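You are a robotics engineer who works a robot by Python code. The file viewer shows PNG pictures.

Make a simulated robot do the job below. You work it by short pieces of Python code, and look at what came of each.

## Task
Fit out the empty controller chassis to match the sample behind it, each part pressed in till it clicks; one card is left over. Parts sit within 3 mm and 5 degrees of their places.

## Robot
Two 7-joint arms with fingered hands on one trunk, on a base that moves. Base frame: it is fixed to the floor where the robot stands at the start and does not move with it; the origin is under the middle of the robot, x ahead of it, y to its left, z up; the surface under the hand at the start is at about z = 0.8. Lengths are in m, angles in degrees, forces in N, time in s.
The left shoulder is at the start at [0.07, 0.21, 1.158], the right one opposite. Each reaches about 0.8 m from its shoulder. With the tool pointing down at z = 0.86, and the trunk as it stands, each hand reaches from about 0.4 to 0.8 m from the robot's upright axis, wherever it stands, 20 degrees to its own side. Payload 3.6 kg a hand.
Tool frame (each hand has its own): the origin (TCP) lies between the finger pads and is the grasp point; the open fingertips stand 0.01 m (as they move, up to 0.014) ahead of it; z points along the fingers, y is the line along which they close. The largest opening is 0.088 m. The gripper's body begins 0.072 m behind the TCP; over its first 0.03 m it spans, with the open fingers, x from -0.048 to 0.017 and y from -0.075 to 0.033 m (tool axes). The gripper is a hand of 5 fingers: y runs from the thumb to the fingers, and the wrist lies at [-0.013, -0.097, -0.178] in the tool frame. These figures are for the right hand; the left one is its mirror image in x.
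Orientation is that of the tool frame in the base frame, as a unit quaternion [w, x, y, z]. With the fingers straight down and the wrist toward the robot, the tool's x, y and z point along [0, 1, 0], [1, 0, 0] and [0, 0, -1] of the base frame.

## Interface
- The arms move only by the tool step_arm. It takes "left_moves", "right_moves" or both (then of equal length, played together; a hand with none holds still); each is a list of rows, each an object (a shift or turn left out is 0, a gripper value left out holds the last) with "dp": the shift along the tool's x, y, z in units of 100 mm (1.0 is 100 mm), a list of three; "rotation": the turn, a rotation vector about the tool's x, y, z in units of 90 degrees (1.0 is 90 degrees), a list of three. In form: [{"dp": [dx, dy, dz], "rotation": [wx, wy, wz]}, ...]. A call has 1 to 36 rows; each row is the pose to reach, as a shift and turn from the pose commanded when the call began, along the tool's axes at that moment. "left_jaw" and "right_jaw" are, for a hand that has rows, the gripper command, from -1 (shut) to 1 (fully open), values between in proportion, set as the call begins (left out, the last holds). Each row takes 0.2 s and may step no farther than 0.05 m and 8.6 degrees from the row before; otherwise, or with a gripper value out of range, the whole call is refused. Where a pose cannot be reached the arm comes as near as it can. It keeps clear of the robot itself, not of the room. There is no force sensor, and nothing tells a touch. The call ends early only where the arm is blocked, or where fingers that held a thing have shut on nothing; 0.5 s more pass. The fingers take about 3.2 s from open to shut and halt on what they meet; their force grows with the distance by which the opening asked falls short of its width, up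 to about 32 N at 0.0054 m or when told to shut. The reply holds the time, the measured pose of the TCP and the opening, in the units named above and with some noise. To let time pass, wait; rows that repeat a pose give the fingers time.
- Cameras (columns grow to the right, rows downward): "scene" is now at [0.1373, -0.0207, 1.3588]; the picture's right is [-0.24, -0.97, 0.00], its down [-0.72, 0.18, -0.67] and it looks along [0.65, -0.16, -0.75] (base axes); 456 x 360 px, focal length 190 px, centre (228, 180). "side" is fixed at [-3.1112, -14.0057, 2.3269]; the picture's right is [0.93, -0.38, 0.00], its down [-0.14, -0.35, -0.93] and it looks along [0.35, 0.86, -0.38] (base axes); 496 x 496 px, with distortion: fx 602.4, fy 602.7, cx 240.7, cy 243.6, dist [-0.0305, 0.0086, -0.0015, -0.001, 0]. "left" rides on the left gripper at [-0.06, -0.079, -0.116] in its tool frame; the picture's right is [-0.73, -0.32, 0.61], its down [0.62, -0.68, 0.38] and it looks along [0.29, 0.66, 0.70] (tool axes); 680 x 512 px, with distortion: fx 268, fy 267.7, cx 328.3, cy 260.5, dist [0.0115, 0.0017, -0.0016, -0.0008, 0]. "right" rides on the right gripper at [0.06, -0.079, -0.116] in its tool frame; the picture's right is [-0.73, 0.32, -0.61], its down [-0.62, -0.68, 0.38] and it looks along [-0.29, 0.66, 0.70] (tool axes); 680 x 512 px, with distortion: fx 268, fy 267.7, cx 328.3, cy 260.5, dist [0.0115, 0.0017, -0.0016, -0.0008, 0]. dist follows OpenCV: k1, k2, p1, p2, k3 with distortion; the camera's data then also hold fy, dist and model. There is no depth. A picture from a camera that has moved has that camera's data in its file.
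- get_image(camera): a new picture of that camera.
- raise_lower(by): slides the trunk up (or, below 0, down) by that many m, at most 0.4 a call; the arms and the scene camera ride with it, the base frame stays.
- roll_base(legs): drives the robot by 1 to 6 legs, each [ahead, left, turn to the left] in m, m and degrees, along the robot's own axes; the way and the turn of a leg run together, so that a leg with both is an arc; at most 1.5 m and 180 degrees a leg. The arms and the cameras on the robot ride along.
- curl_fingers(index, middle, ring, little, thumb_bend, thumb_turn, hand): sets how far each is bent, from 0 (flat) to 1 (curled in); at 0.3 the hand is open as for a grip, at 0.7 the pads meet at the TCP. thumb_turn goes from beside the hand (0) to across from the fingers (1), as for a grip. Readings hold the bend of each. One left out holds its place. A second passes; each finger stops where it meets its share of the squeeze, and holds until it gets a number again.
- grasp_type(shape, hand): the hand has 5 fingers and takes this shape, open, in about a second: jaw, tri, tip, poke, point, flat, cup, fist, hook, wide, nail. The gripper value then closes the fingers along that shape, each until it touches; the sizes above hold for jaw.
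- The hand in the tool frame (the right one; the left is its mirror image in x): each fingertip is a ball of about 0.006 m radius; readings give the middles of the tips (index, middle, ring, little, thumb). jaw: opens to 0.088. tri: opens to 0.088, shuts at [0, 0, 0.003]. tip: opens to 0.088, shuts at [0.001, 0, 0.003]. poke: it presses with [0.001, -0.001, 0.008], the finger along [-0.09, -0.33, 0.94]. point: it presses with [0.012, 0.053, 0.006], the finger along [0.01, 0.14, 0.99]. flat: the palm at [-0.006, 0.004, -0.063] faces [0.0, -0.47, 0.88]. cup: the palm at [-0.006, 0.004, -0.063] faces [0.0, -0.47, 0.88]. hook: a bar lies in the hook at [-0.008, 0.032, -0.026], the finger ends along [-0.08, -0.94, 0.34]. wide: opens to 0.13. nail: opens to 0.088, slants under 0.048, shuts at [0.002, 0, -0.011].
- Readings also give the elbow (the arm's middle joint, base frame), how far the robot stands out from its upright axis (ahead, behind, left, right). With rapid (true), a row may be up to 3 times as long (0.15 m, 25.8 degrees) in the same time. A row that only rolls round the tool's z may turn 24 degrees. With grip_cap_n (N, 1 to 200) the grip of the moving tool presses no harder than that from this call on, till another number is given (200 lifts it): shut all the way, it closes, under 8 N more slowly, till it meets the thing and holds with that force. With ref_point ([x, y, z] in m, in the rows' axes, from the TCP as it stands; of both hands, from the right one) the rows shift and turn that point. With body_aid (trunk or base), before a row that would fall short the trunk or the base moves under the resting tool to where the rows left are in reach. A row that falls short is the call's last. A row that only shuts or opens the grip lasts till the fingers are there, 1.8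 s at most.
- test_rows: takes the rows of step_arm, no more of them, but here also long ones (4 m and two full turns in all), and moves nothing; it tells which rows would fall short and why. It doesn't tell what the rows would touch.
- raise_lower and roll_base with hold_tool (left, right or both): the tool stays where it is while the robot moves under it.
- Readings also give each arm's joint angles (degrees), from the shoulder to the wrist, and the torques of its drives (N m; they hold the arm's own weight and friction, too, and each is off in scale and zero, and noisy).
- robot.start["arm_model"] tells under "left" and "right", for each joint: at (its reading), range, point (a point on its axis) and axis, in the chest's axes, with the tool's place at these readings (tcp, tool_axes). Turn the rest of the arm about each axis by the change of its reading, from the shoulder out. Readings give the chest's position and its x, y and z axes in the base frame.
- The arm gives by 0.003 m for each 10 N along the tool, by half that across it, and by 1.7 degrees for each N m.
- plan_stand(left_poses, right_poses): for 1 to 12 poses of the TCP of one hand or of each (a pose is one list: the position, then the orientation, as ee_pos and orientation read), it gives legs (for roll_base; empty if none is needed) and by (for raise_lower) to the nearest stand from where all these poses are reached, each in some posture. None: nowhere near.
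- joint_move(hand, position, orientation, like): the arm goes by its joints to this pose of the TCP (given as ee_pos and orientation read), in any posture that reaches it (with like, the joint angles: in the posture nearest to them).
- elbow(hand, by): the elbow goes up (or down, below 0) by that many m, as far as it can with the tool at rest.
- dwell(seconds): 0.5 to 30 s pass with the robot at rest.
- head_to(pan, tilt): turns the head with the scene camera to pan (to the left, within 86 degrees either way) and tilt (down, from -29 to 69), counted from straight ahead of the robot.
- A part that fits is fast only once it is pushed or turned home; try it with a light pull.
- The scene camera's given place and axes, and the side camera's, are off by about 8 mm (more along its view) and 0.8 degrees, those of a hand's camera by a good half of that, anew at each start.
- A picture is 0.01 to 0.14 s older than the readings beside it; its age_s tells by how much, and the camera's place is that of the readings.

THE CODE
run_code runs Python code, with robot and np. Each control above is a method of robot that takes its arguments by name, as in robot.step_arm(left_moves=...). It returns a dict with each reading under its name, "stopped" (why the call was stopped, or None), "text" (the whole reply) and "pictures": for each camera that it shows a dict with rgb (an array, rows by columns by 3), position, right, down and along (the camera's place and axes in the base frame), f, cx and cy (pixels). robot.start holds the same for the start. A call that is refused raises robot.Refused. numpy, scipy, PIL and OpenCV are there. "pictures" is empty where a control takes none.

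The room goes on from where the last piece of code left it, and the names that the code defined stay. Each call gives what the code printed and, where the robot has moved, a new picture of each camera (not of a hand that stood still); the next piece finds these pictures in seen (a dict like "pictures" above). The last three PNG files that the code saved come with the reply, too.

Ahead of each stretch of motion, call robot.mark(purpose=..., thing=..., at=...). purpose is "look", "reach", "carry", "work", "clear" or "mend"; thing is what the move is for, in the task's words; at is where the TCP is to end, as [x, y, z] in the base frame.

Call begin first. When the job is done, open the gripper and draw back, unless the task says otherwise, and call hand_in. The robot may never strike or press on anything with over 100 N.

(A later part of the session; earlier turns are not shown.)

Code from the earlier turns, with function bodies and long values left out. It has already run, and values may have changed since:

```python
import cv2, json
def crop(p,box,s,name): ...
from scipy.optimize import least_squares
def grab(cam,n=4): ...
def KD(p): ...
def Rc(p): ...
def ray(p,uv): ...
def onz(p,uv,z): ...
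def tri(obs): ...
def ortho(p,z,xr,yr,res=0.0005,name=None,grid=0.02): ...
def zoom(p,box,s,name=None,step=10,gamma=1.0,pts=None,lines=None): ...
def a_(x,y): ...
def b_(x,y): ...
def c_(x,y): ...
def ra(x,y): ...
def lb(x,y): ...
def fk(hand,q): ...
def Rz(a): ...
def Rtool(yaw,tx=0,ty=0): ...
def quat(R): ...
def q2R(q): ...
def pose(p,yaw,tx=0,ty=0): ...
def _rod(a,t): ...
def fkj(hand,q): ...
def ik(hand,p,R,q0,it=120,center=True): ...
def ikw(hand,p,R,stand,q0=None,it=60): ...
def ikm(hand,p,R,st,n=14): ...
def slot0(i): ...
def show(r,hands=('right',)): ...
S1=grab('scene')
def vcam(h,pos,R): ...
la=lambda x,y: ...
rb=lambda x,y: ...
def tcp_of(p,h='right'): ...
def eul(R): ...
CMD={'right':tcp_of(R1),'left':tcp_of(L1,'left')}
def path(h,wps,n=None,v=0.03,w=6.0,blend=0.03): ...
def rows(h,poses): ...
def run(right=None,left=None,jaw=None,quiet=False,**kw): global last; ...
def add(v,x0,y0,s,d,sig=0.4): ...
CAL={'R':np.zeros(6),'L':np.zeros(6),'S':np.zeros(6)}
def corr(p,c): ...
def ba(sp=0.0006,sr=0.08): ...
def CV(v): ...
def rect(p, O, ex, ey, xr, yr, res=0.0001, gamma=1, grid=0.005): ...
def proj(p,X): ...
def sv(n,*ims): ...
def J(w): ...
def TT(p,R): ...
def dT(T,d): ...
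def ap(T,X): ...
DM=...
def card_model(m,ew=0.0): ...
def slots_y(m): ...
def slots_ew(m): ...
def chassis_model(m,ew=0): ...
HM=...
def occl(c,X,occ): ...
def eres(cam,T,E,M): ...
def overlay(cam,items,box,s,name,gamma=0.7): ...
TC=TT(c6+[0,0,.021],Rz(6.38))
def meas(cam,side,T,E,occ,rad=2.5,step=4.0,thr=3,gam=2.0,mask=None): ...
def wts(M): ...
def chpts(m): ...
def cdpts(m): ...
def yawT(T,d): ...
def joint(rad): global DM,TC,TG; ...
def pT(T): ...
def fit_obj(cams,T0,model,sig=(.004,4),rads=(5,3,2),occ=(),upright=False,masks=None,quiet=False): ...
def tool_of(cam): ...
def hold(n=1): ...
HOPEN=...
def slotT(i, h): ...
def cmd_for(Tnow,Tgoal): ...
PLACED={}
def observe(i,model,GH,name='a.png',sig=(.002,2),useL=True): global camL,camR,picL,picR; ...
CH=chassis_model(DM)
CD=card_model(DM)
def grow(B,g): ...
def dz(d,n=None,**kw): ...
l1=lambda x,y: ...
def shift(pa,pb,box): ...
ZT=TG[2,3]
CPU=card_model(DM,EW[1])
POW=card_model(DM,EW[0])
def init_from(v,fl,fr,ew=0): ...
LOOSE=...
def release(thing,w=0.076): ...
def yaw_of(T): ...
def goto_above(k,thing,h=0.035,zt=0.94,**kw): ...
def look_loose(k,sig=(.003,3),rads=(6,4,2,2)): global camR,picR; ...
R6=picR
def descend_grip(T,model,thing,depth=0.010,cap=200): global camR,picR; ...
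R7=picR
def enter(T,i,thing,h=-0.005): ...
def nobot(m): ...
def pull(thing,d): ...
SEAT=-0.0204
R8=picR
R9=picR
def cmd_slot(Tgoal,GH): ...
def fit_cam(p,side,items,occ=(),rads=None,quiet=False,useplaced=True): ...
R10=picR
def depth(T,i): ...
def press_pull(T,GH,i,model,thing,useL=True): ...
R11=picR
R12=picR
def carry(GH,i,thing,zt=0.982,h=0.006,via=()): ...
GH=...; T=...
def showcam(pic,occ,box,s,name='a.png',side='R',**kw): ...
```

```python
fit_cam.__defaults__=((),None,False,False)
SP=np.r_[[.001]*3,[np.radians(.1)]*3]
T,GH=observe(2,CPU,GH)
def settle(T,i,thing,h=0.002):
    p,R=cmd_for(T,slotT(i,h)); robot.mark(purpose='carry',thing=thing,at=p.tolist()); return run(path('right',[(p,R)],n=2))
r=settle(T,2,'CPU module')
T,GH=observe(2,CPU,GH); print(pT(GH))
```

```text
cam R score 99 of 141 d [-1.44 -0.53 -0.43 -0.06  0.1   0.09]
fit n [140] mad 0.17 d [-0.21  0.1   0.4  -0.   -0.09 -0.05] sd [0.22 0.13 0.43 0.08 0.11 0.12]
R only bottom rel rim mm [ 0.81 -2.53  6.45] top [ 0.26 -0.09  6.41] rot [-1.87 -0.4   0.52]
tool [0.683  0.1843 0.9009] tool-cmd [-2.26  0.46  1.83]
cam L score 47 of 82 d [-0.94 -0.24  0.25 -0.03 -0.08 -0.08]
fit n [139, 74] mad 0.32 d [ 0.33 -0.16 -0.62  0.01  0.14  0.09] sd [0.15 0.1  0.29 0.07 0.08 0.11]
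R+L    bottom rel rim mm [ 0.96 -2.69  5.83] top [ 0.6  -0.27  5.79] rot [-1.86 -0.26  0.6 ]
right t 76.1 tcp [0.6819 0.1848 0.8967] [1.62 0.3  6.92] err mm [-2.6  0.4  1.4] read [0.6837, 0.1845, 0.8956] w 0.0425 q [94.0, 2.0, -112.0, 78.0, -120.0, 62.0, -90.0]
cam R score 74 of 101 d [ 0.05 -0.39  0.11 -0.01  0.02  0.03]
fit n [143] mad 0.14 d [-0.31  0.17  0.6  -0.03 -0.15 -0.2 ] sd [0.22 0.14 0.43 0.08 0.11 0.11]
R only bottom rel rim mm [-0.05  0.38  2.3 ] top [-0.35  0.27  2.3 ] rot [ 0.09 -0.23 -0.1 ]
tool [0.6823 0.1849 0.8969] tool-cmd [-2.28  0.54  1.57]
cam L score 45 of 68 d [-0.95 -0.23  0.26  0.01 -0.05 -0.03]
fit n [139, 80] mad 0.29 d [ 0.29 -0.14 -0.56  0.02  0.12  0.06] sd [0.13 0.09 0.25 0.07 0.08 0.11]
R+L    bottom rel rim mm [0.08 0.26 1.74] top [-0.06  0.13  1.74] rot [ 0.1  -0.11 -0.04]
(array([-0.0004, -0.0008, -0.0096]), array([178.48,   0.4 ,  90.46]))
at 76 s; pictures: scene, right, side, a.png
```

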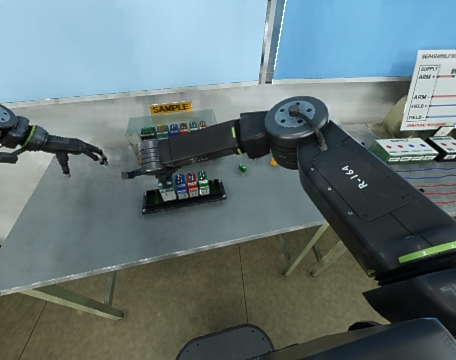

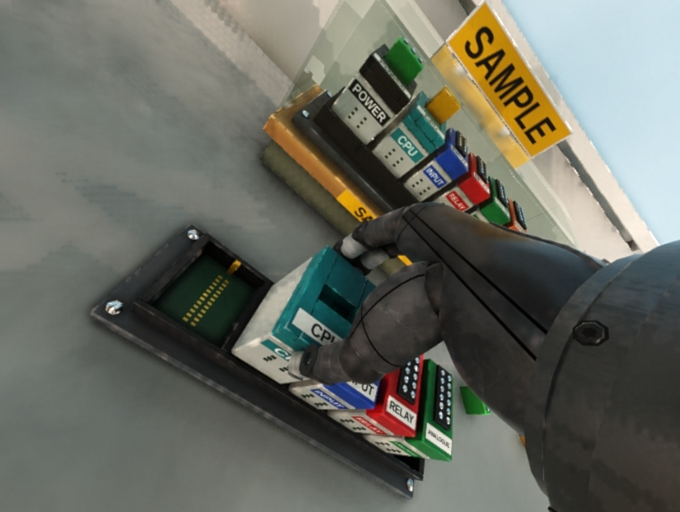

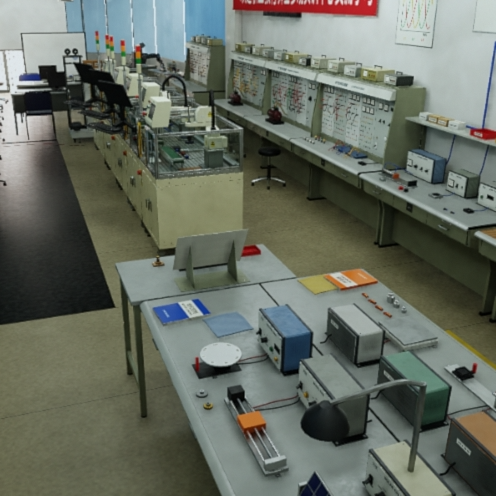

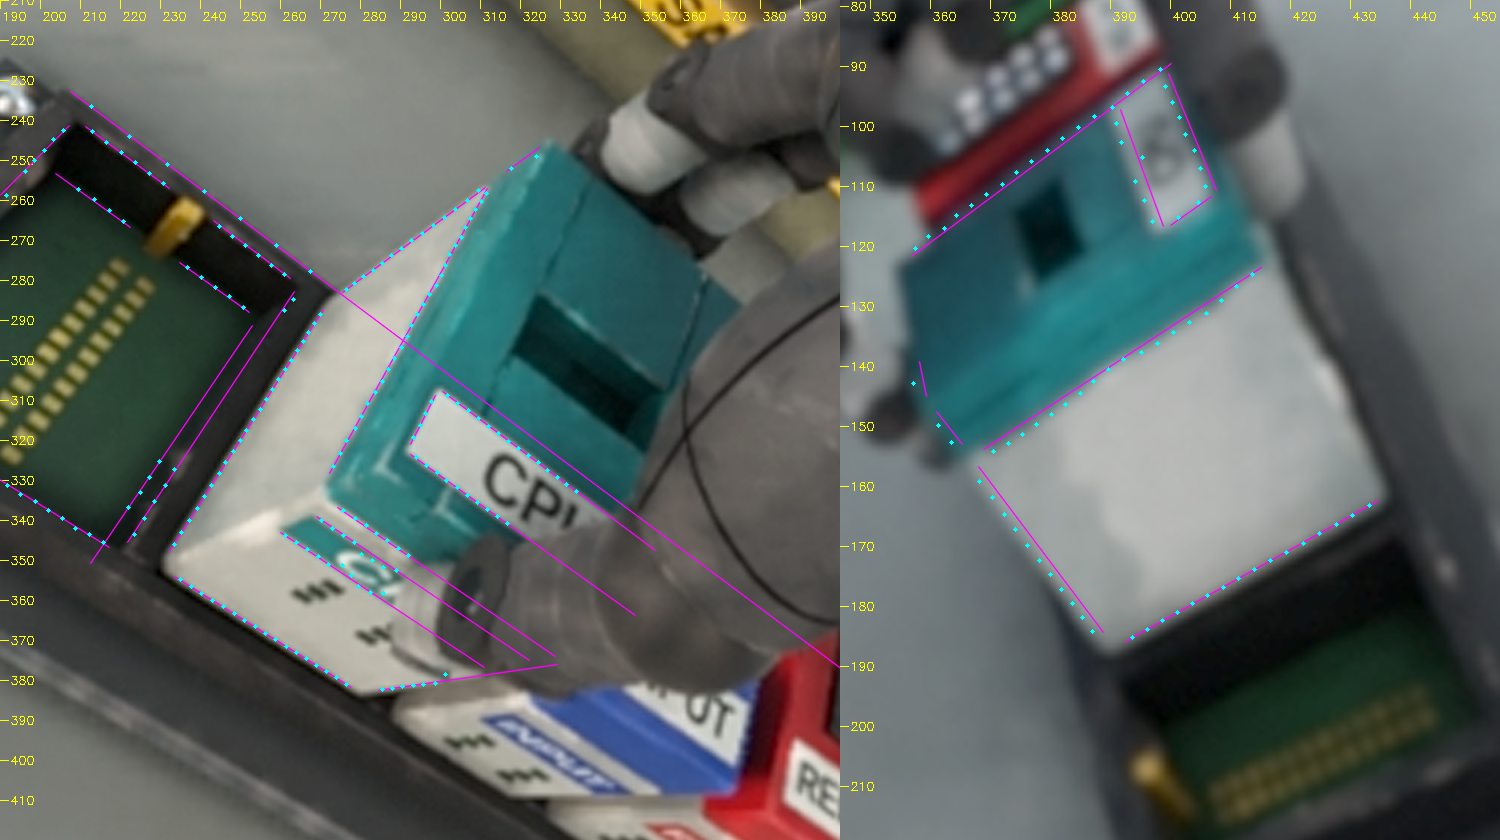

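```python
def slide(T,i,thing,h=-0.005):
    X=T.copy(); X[:3,:3]=TC[:3,:3]; X[:3,3]=ap(T,[0,0,-DM['H']])+[0,0,DM['H']]
    p,R=cmd_for(X,slotT(i,h)); robot.mark(purpose='carry',thing=thing,at=p.tolist()); return run(path('right',[(p,R)],n=3))
r=slide(T,2,'CPU module')
T,GH=observe(2,nobot(CPU),GH)
if depth(T,2)<-0.0035: T,GH=press_pull(T,GH,2,CPU,'CPU module')
```

```text
right t 77.2 tcp [0.6826 0.1839 0.8905] [1.58 0.37 7.01] err mm [-1.9 -0.2  1.9] read [0.6834, 0.1843, 0.8879] w 0.0418 q [94.0, 2.0, -112.0, 77.0, -121.0, 62.0, -90.0]
cam R score 83 of 110 d [-0.66 -0.44  0.64 -0.03  0.07  0.12]
fit n [102] mad 0.26 d [-0.54 -0.46  0.5   0.38 -0.22 -0.08] sd [0.27 0.18 0.56 0.25 0.24 0.16]
R only bottom rel rim mm [ 0.43 -0.35 -4.76] top [ 0.05 -0.94 -4.76] rot [ 0.46 -0.29 -0.13]
tool [0.683  0.1844 0.8899] tool-cmd [-1.51  0.28  1.31]
cam L score 36 of 52 d [-0.69 -0.18  0.31 -0.   -0.06 -0.02]
fit n [100, 63] mad 0.37 d [ 0.52 -0.29 -1.01  0.08  0.23  0.14] sd [0.12 0.11 0.23 0.22 0.16 0.16]
R+L    bottom rel rim mm [ 0.66 -0.53 -5.76] top [ 0.58 -1.22 -5.77] rot [ 0.54 -0.06  0.01]
right t 78.8 tcp [0.6839 0.1846 0.8747] [1.69 0.11 7.01] err mm [-0.6  0.5  8.8] read [0.6845, 0.1839, 0.8733] w 0.0422 q [92.0, 1.0, -113.0, 76.0, -123.0, 61.0, -89.0]
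tq [7.97, -1.25, 0.92, 0.66, 0.71, 0.2, -0.14] tips [[0.0064, 0.0307, 0.003], [-0.0081, 0.0298, 0.0026], [-0.0007, -0.0328, 0.0028]]
cam R score 97 of 139 d [-0.42  0.49 -0.44 -0.05  0.02  0.11]
fit n [101] mad 0.25 d [-0.48  0.56  2.42 -0.82  0.17 -0.01] sd [0.26 0.19 0.55 0.27 0.25 0.16]
R only bottom rel rim mm [  0.26  -0.79 -18.64] top [  0.12  -0.58 -18.64] rot [-0.16 -0.11  0.02]
tool [0.683  0.1845 0.8746] tool-cmd [-1.47  0.41  8.65]
cam L score 44 of 68 d [-0.13  0.3   0.08 -0.07 -0.05 -0.08]
fit n [93, 55] mad 0.43 d [ 0.65 -0.35 -1.29  0.05  0.43  0.12] sd [0.15 0.11 0.28 0.28 0.19 0.16]
R+L    bottom rel rim mm [  0.35  -1.07 -19.92] top [  0.77  -0.93 -19.92] rot [-0.11  0.33  0.14]
right t 79.7 tcp [0.6836 0.1845 0.8746] [1.58 0.48 7.  ] err mm [-0.9  0.3 -2.3] read [0.6836, 0.1846, 0.8742] w 0.0418 q [92.0, 1.0, -113.0, 76.0, -122.0, 61.0, -89.0]
tq [17.39, -1.34, 5.95, -0.05, -0.62, -0.15, 0.1] tips [[0.0064, 0.0307, 0.003], [-0.0081, 0.0298, 0.0026], [-0.001, -0.0331, 0.0034]]
cam R score 96 of 135 d [-0.25 -0.28 -0.78 -0.03  0.06  0.16]
fit n [97] mad 0.25 d [-0.62  0.19  0.17  0.06 -0.68 -0.19] sd [0.28 0.17 0.56 0.25 0.24 0.17]
R only bottom rel rim mm [  0.32  -0.57 -19.14] top [  0.28  -0.39 -19.14] rot [-0.14 -0.03 -0.09]
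tool [0.6831 0.1849 0.8752] tool-cmd [-1.44  0.74 -1.75]
cam L score 41 of 66 d [-0.45 -0.34  0.17 -0.03 -0.05 -0.08]
fit n [94, 57] mad 0.48 d [ 0.55 -0.24 -1.01 -0.1   0.26  0.23] sd [0.17 0.11 0.33 0.25 0.19 0.17]
R+L    bottom rel rim mm [  0.53  -0.94 -20.15] top [  0.83  -0.63 -20.15] rot [-0.24  0.23  0.13]
at 80 s; pictures: scene, right, side, a.png
```

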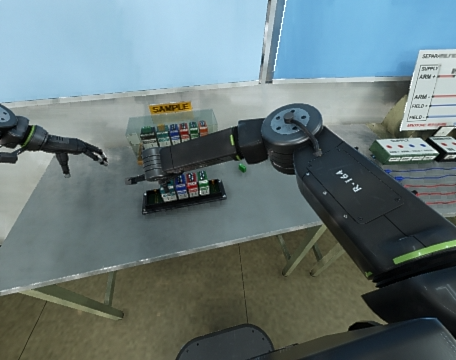

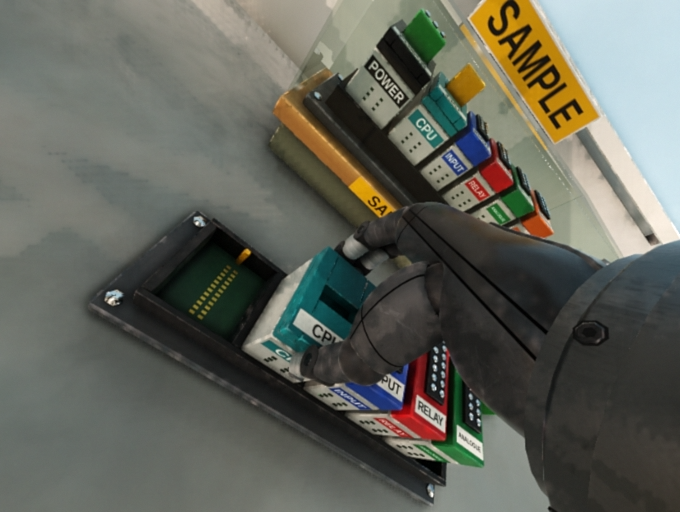

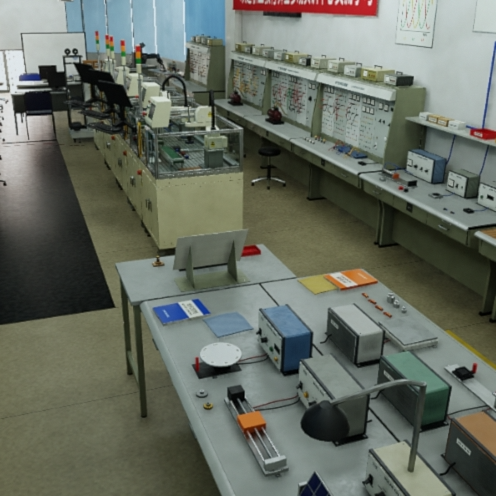

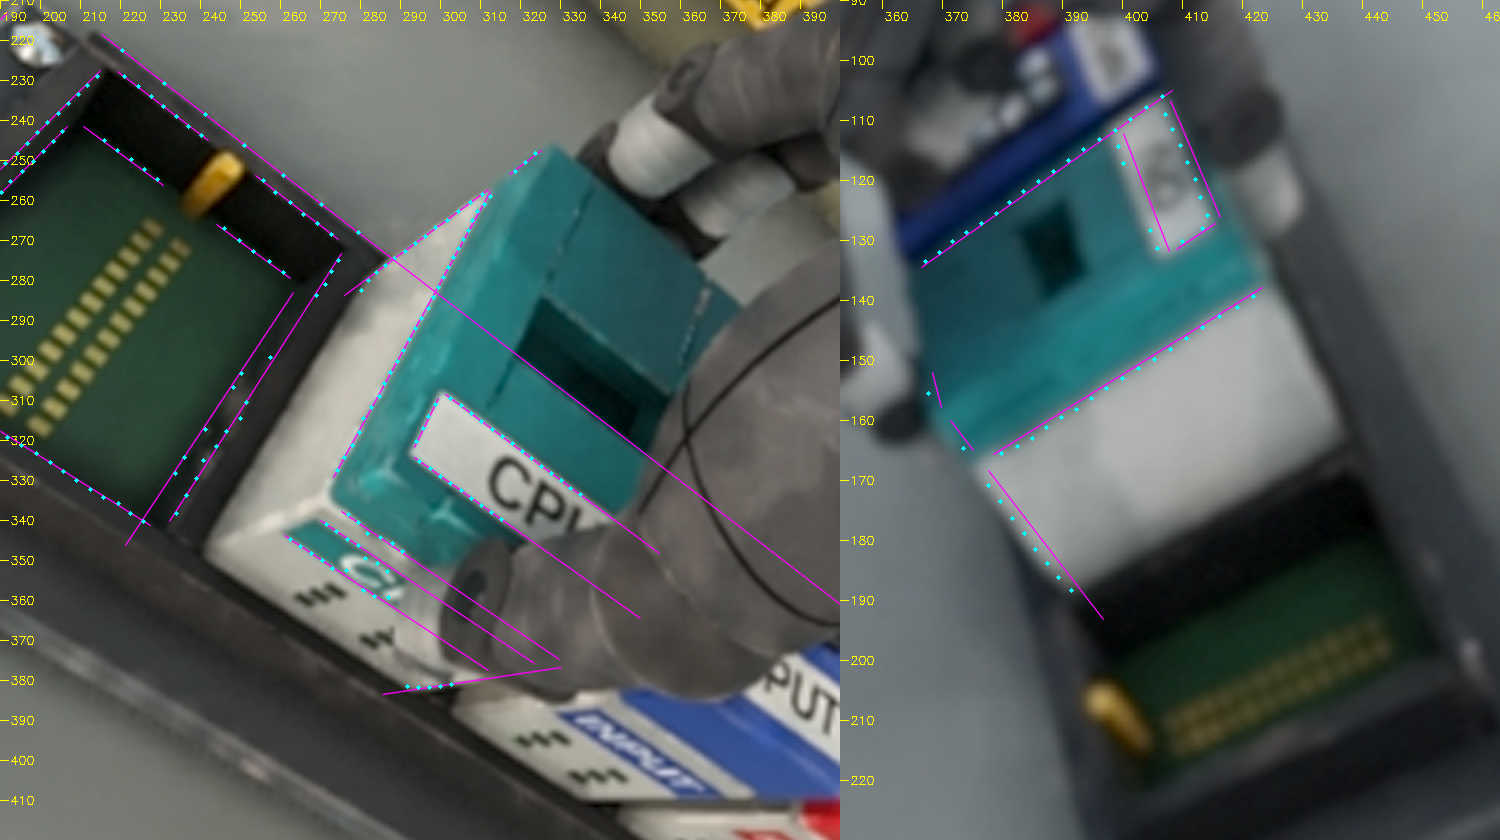

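```python
PLACED['cpu']=(slotT(2,SEAT),nobot(CPU)); LOOSE.pop('cpu'); R13=picR
VV={k:corr(p,CAL['R']) for k,p in dict(R6=R6,R7=R7,R8=R8,R9=R9,R11=R11,R12=R12).items()}
def tiles(cams,X,hw,s,items=None,gamma=1):
    out=[]
    for i,c in enumerate(cams):
        u=proj(c,X)[0].astype(int); out.append(overlay(c,[] if items is None else [items[i]],(u[0]-hw,u[1]-hw,u[0]+hw,u[1]+hw),s,None,gamma=gamma))
    if len(out)>3: 
        n=(len(out)+1)//2; out+= [out[0]*0]*(2*n-len(out)); return np.vstack([np.hstack(out[:n]),np.hstack(out[n:])])
    return np.hstack(out)
sv('a.png',tiles(VV.values(),[.818,-.224,.814],30,8))
sv('b.png',tiles(VV.values(),[.796,-.085,.812],42,6))
sv('c.png',zoom(R13,(390,0,500,115),7),zoom(R10,(340,0,450,115),7))
```

```text
at 80 s; pictures: a.png, b.png, c.png
```

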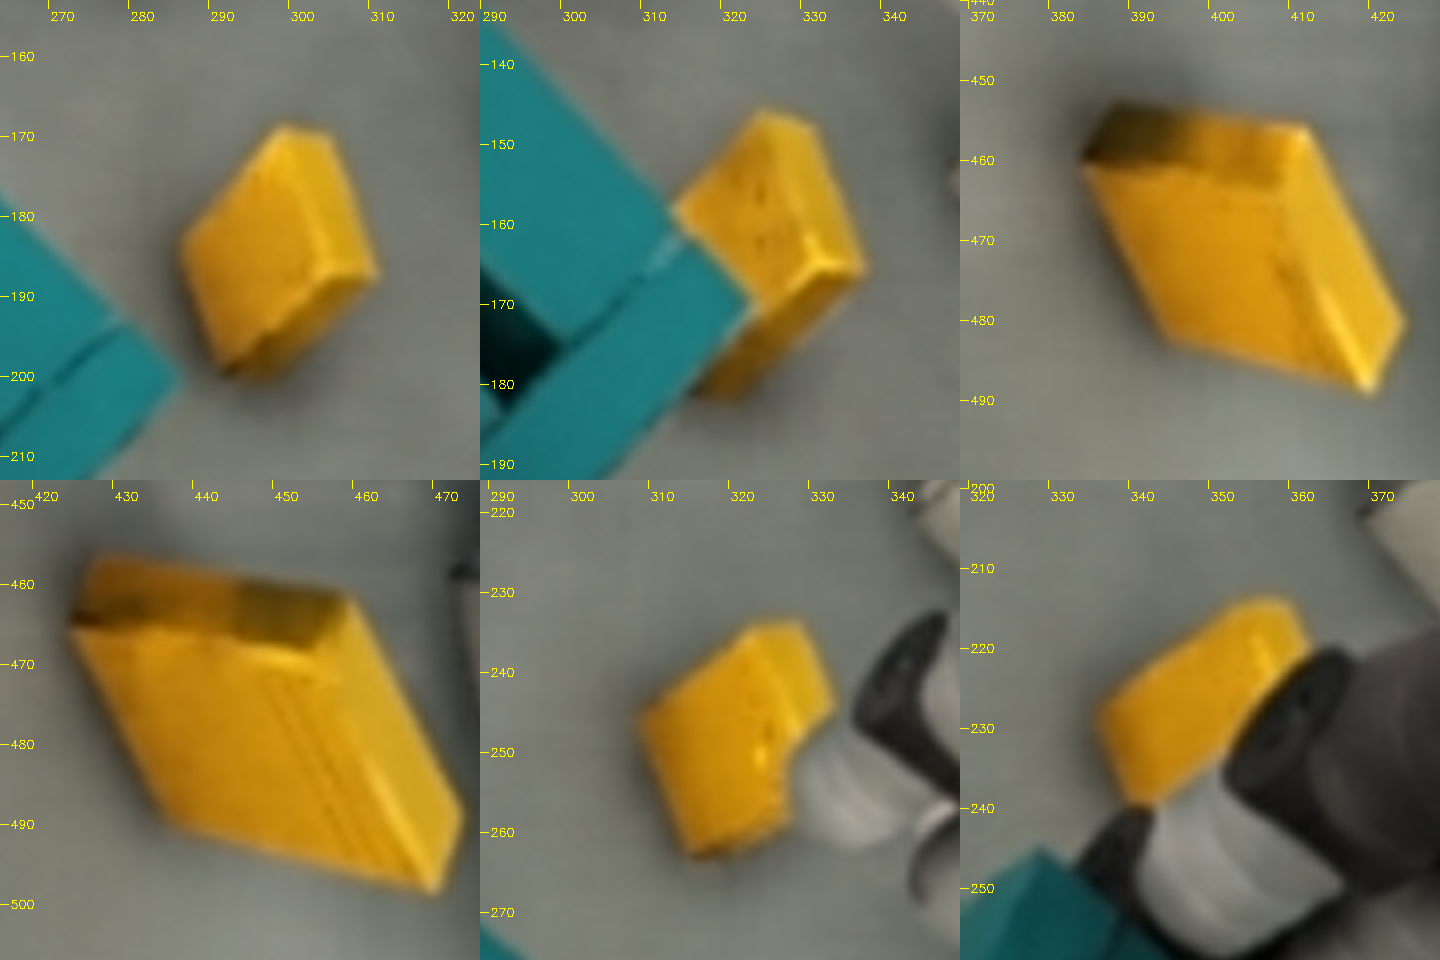

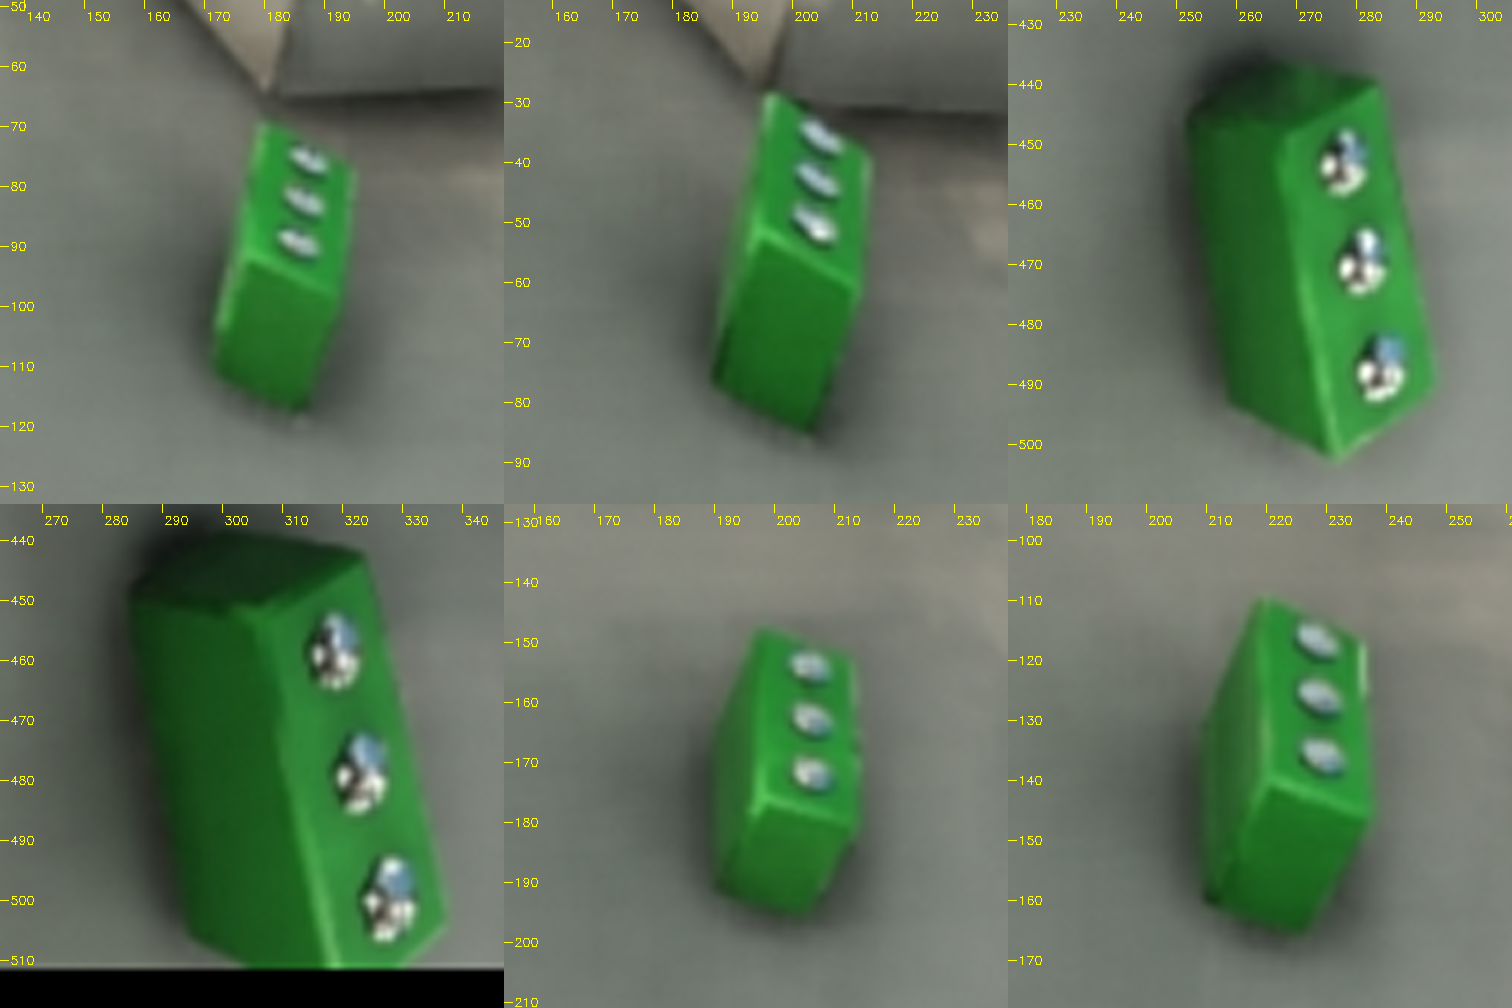

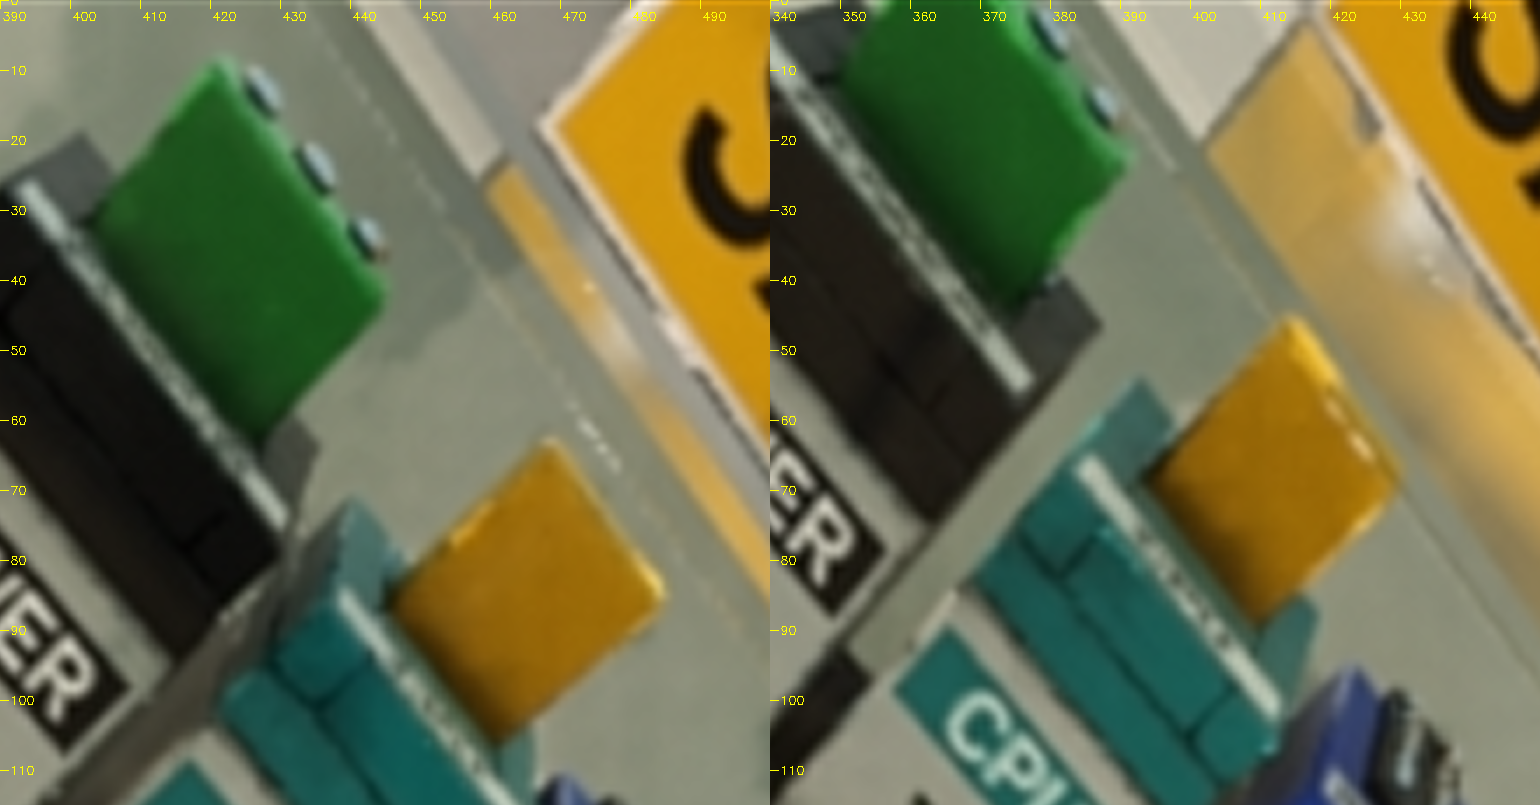

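```python
def box_model(D,W,H,e=.0003,k=.0012):
    E={}
    for s,n in ((1,'L'),(-1,'R')):
        E['bot'+n]=((-D+k,s*(W-e*.3),-H+e*2),(D-k,s*(W-e*.3),-H+e*2),[(0,s,0)],[])
        E['top'+n]=((-D+k,s*(W-e*.5),-e),(D-k,s*(W-e*.5),-e),[(0,0,1)],[(0,s,0)])
        for sx,nx in ((1,'B'),(-1,'F')):
            a=(sx*(D-e),s*(W-e))
            E['v1'+nx+n]=((*a,-H+2*k),(*a,-k),[(0,s,0)],[(sx,0,0)]);E['v2'+nx+n]=((*a,-H+2*k),(*a,-k),[(sx,0,0)],[(0,s,0)])
    for s,n in ((1,'B'),(-1,'F')):
        E['bot'+n]=((s*(D-e*.3),-W+k,-H+e*2),(s*(D-e*.3),W-k,-H+e*2),[(s,0,0)],[])
        E['top'+n]=((s*(D-e*.5),-W+k,-e),(s*(D-e*.5),W-k,-e),[(0,0,1)],[(s,0,0)])
    return E,[((-D+.0006,-W+.0006,-H+.001),(D-.0006,W-.0006,-.0006))]
def fit_box(cams,T0,dims,masks):
    n=len(cams); x=np.r_[np.zeros(4),dims,np.zeros(3*n)]; x0=x.copy()
    def un(x): return yawT(T0,x[:4]),box_model(*x[4:7]),[corr(c,np.r_[x[7+3*i:10+3*i],0,0,0]) for i,c in enumerate(cams)]
    for rad in (4,3,2,1.5):
        T,(E,B),cs=un(x); Ms=[meas(c,'R',T,E,[(T,B)],rad,step=2.5,thr=6,mask=m) for c,m in zip(cs,masks)]
        def f(x):
            T,(E,B),cs=un(x); return np.concatenate([eres(c,T,E,M)*wts(M)/.4 for c,M in zip(cs,Ms)]+[x[7:]/.001,(x[4:7]-x0[4:7])/.003])
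        so=least_squares(f,x,loss='soft_l1',x_scale=.001); x=so.x
    T,m,cs=un(x); print(pT(T),(x[4:7]*[2000,2000,1000]).round(2),np.median(np.abs(so.fun)).round(2),(x[7:]*1000).round(1)); return T,x[4:7],cs,Ms
vs=['R6','R8','R9','R11']
TY,dY,cs,Ms=fit_box([VV[v] for v in vs],TT([.8195,-.2245,.830],Rz(-42)),[.0042,.0115,.031],[HOPEN]*4)
sv('a.png',tiles(cs,[.818,-.224,.814],30,8,[(TY,box_model(*dY)[0],M) for M in Ms]))
TP,dP,cs,Ms=fit_box(list(VV.values()),TT([.798,-.0865,.8245],Rz(-59)),[.006,.016,.026],[HOPEN]*6)
sv('b.png',tiles(cs,[.796,-.085,.812],42,6,[(TP,box_model(*dP)[0],M) for M in Ms]))
vs=['R6','R7','R8','R9']; T0=TT([.826,-.328,ZT],Rz(112))
TW,Ms=fit_obj([(VV[v],'R') for v in vs]+[(CV('L0'),'L')],T0,POW,(.004,4),rads=(5,4,3,2),upright=True,masks=[HOPEN]*4+[HM['L']]); print(pT(TW))
sv('c.png',tiles([VV[v] for v in vs]+[CV('L0'),S1],ap(TW,[0,0,-.035]),62,4,[(TW,POW[0],M) for M in Ms+[None]]))
```

```text
(array([ 0.8197, -0.2282,  0.8284]), array([  0.  ,   0.  , -40.58])) [ 9.53 23.7  29.7 ] 0.21 [-0.5  0.5 -0.1 -1.3  0.2  0.1  1.2 -0.1  0.3  0.5 -0.9 -0.3]
(array([ 0.7961, -0.0869,  0.8239]), array([  0.  ,   0.  , -55.39])) [13.76 32.64 25.8 ] 0.86 [ 1.2  0.5  0.4  1.1  0.8  1.7  1.7  0.  -5.  -1.   0.7 -0.3 -1.2 -2.2 -0.4 -1.2 -0.6  0.4]
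fit n [29, 42, 51, 24, 30] mad 0.75 d [-3.51 -3.6   1.16  0.    0.   -1.42] sd [0.15 0.09 0.1  0.01 0.01 0.29]
(array([ 0.8307, -0.3299,  0.8739]), array([  0.  ,   0.  , 110.58]))
at 80 s; pictures: a.png, b.png, c.png
```

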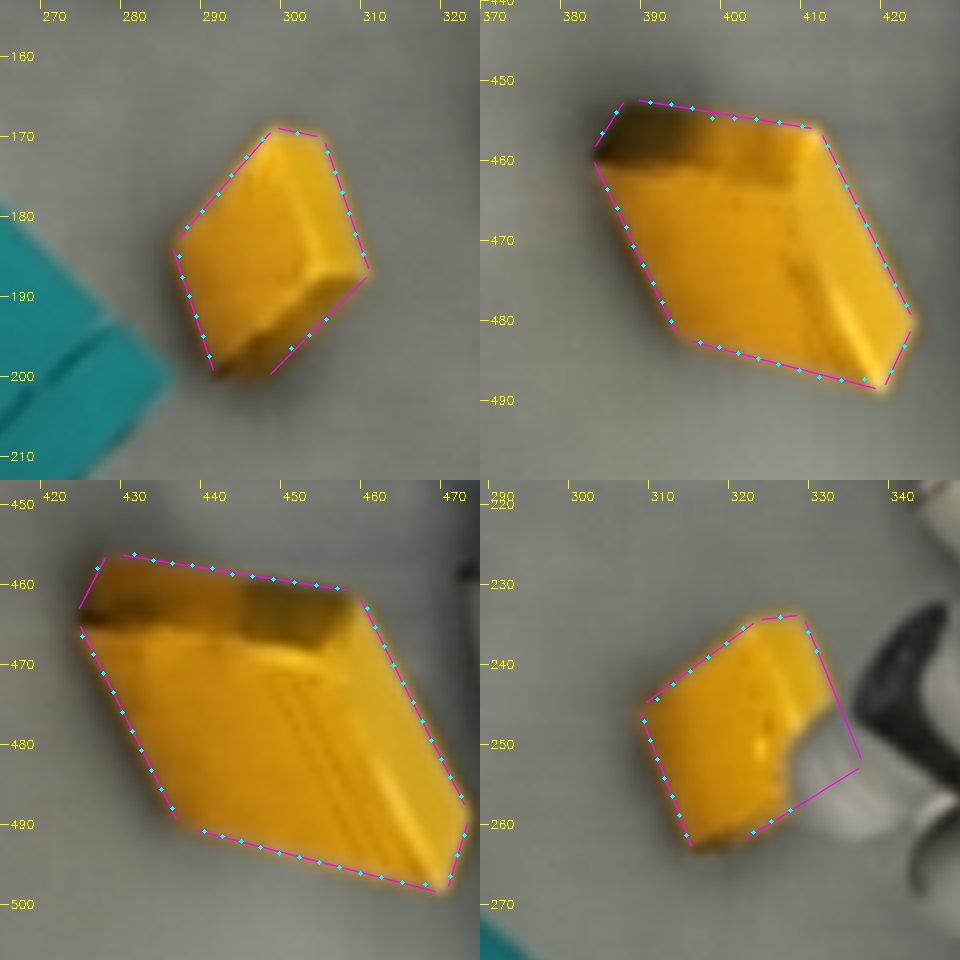

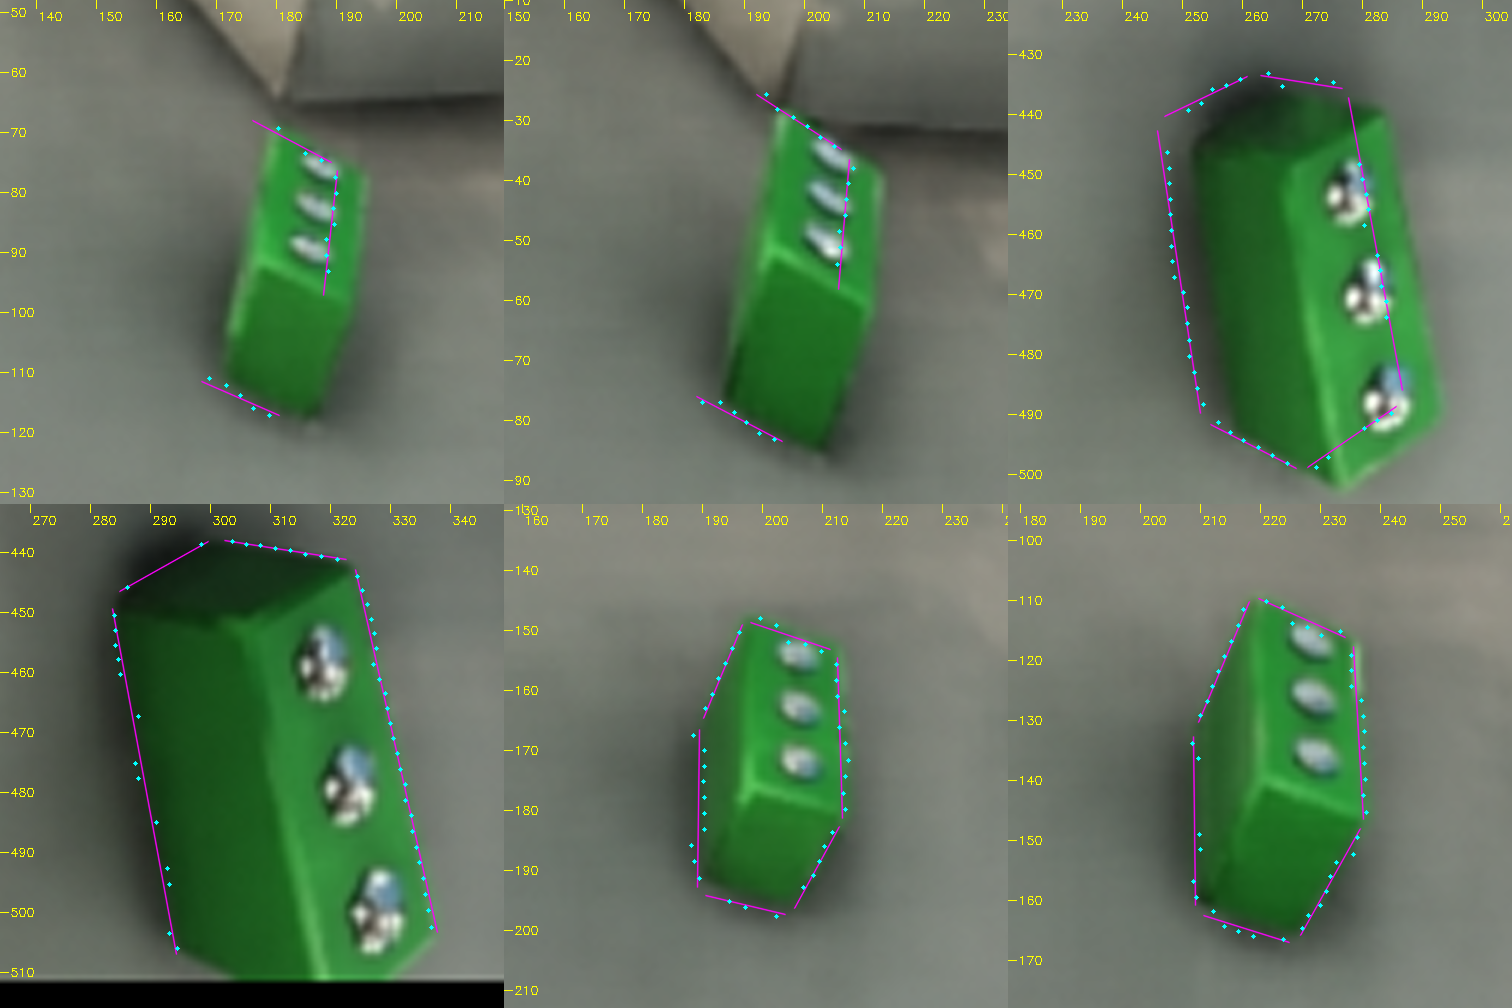

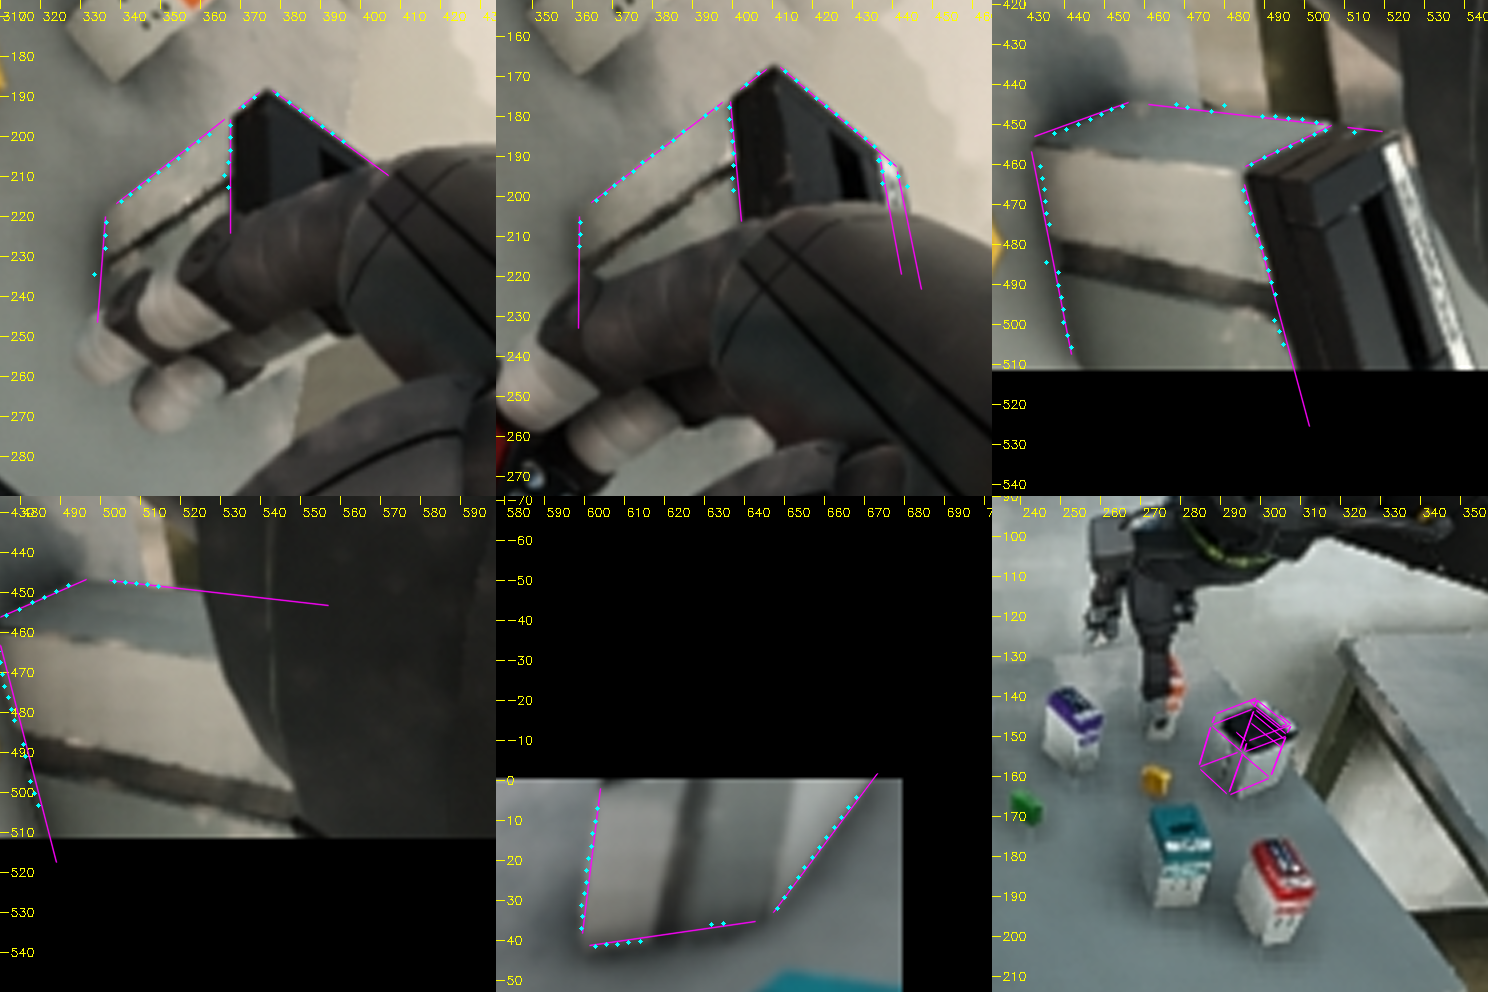

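```python
YM=box_model(*dY); LOOSE['yellow']=(TY,YM,[]); LOOSE['power']=(TW,POW,[])
r=release('CPU module')
OFF=np.array([-0.0026,0.0003,0.001])
r=goto_above('yellow','yellow memory card',h=0.04,zt=0.935,jaw=J(0.034)); print(r['right_fingertips'])
picR=grab('right',3); R14=picR; zoom(picR,(215,215,415,415),4,'b.png');
```

```text
right t 81.3 tcp [0.6826 0.1847 0.8774] [1.61 0.27 7.  ] err mm [-1.9  0.5  0.5] read [0.6817, 0.1833, 0.8758] w 0.0741 q [92.0, 1.0, -113.0, 76.0, -122.0, 61.0, -89.0]
right t 87.2 tcp [ 0.821 -0.229  0.869] [ -0.24  -0.12 -40.56] err mm [-1.3 -0.5  1.7] read [0.8199, -0.2293, 0.869] w 0.0318 q [93.0, 35.0, -119.0, 62.0, -116.0, 60.0, -90.0]
[[0.0064, 0.0228, 0.0023], [-0.0066, 0.0226, 0.0029], [-0.0212, -0.0067, -0.0467], [-0.0315, -0.0067, -0.0518], [-0.0014, -0.0227, 0.0034]]
at 87 s; pictures: scene, right, side, b.png
```

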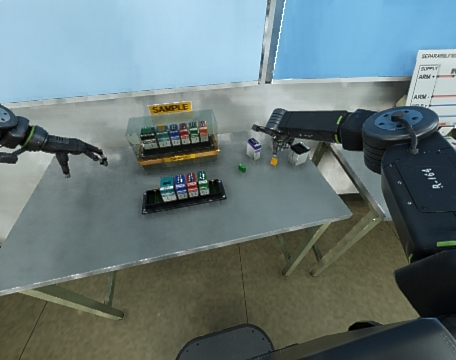

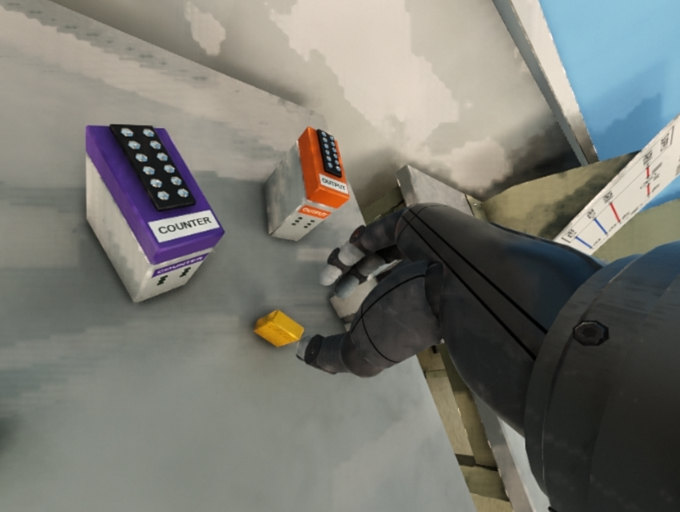

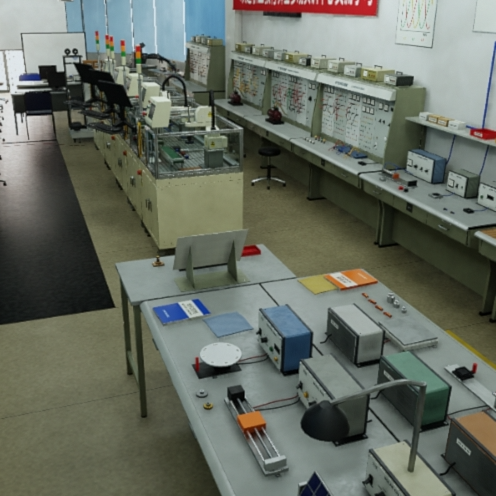

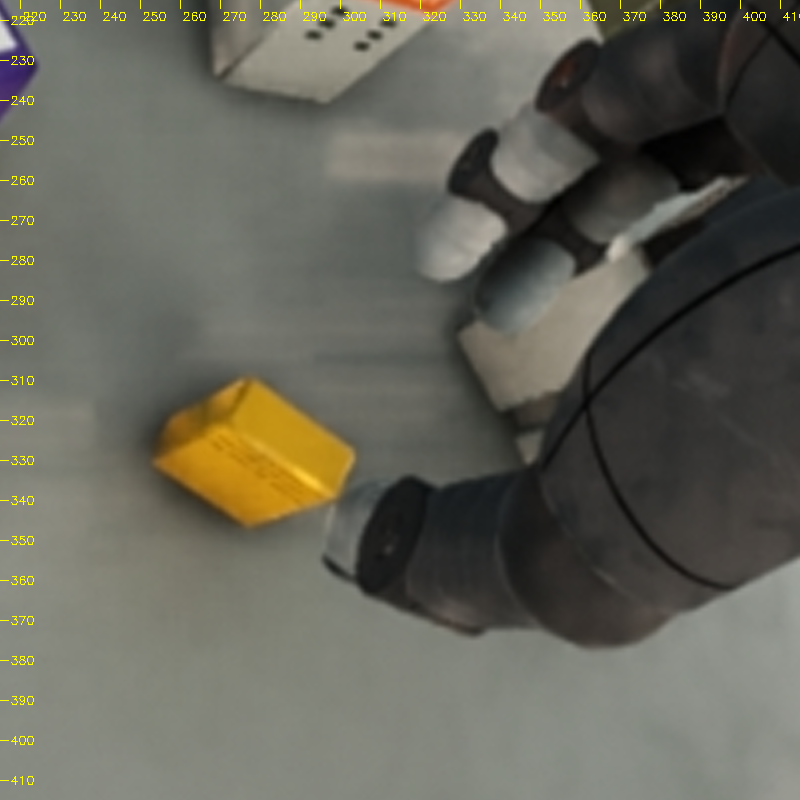

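```python
HNAR=np.array([(316,272),(328,248),(350,224),(405,197),(460,200),(680,240),(680,512),(520,512),(515,435),(470,400),(440,350),(370,380),(330,376),(294,358),(297,342),(306,333),(348,330),(330,298),(320,285)],np.float32)
camR=corr(picR,CAL['R'])
T,Ms=fit_obj([(camR,'R')],TY,YM,(np.array([.003,.003,.0008]),3),rads=(5,3,2,2),upright=True,masks=[HNAR]); print(pT(T))
overlay(camR,[(T,YM[0],Ms[0])],(235,290,325,365),8,'a.png')
To,Ms=fit_obj([(camR,'R')],LOOSE['orange'][0],CD,(.003,3),rads=(6,4,2,2),upright=True,masks=[HNAR]); print(pT(To)); LOOSE['orange']=(To,CD,[])
def descend(T,thing,depth,off=(-0.0007,0.0),**kw):
    Tt=tool_of(camR); R=Rtool(yaw_of(T)); goal=T[:3,3]-R@[*off,-depth]
    dyaw=yaw_of(T)-eul(Tt[:3,:3])[2]; p=CMD['right'][0]+goal-Tt[:3,3]; Rn=Rz(dyaw)@CMD['right'][1]
    robot.mark(purpose='reach',thing=thing,at=p.tolist()); return run(path('right',[(p,Rn)],v=0.016),**kw)
r=descend(T,'yellow memory card',0.0055,jaw=J(0.024)); print(r['right_fingertips'])
picR=grab('right',3); R15=picR; camR=corr(picR,CAL['R']); overlay(camR,[(T,YM[0],None)],(265,255,375,365),8,'b.png');
```

```text
fit n [35] mad 0.19 d [-1.4   1.03  1.   -0.    0.    0.76] sd [0.38 0.31 0.81 0.01 0.01 0.64]
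(array([ 0.8193, -0.2265,  0.8294]), array([ -0.  ,   0.  , -39.82]))
fit n [128] mad 0.36 d [-2.41  0.45  1.07 -0.    0.   -0.75] sd [0.23 0.21 0.24 0.01 0.01 0.23]
(array([ 0.9302, -0.2604,  0.8724]), array([-0.  ,  0.  , -5.25]))
right t 88.7 tcp [ 0.82   -0.2262  0.8242] [ -0.19  -0.17 -40.24] err mm [-1.1 -0.6  2. ] read [0.8206, -0.2256, 0.8232] w 0.0239 q [87.0, 32.0, -120.0, 58.0, -117.0, 56.0, -89.0]
[[0.0073, 0.0172, 0.0033], [-0.0068, 0.0178, 0.0026], [-0.0214, -0.0062, -0.0463], [-0.0315, -0.0067, -0.0518], [-0.0001, -0.0194, 0.0026]]
at 89 s; pictures: scene, right, side, a.png, b.png
```

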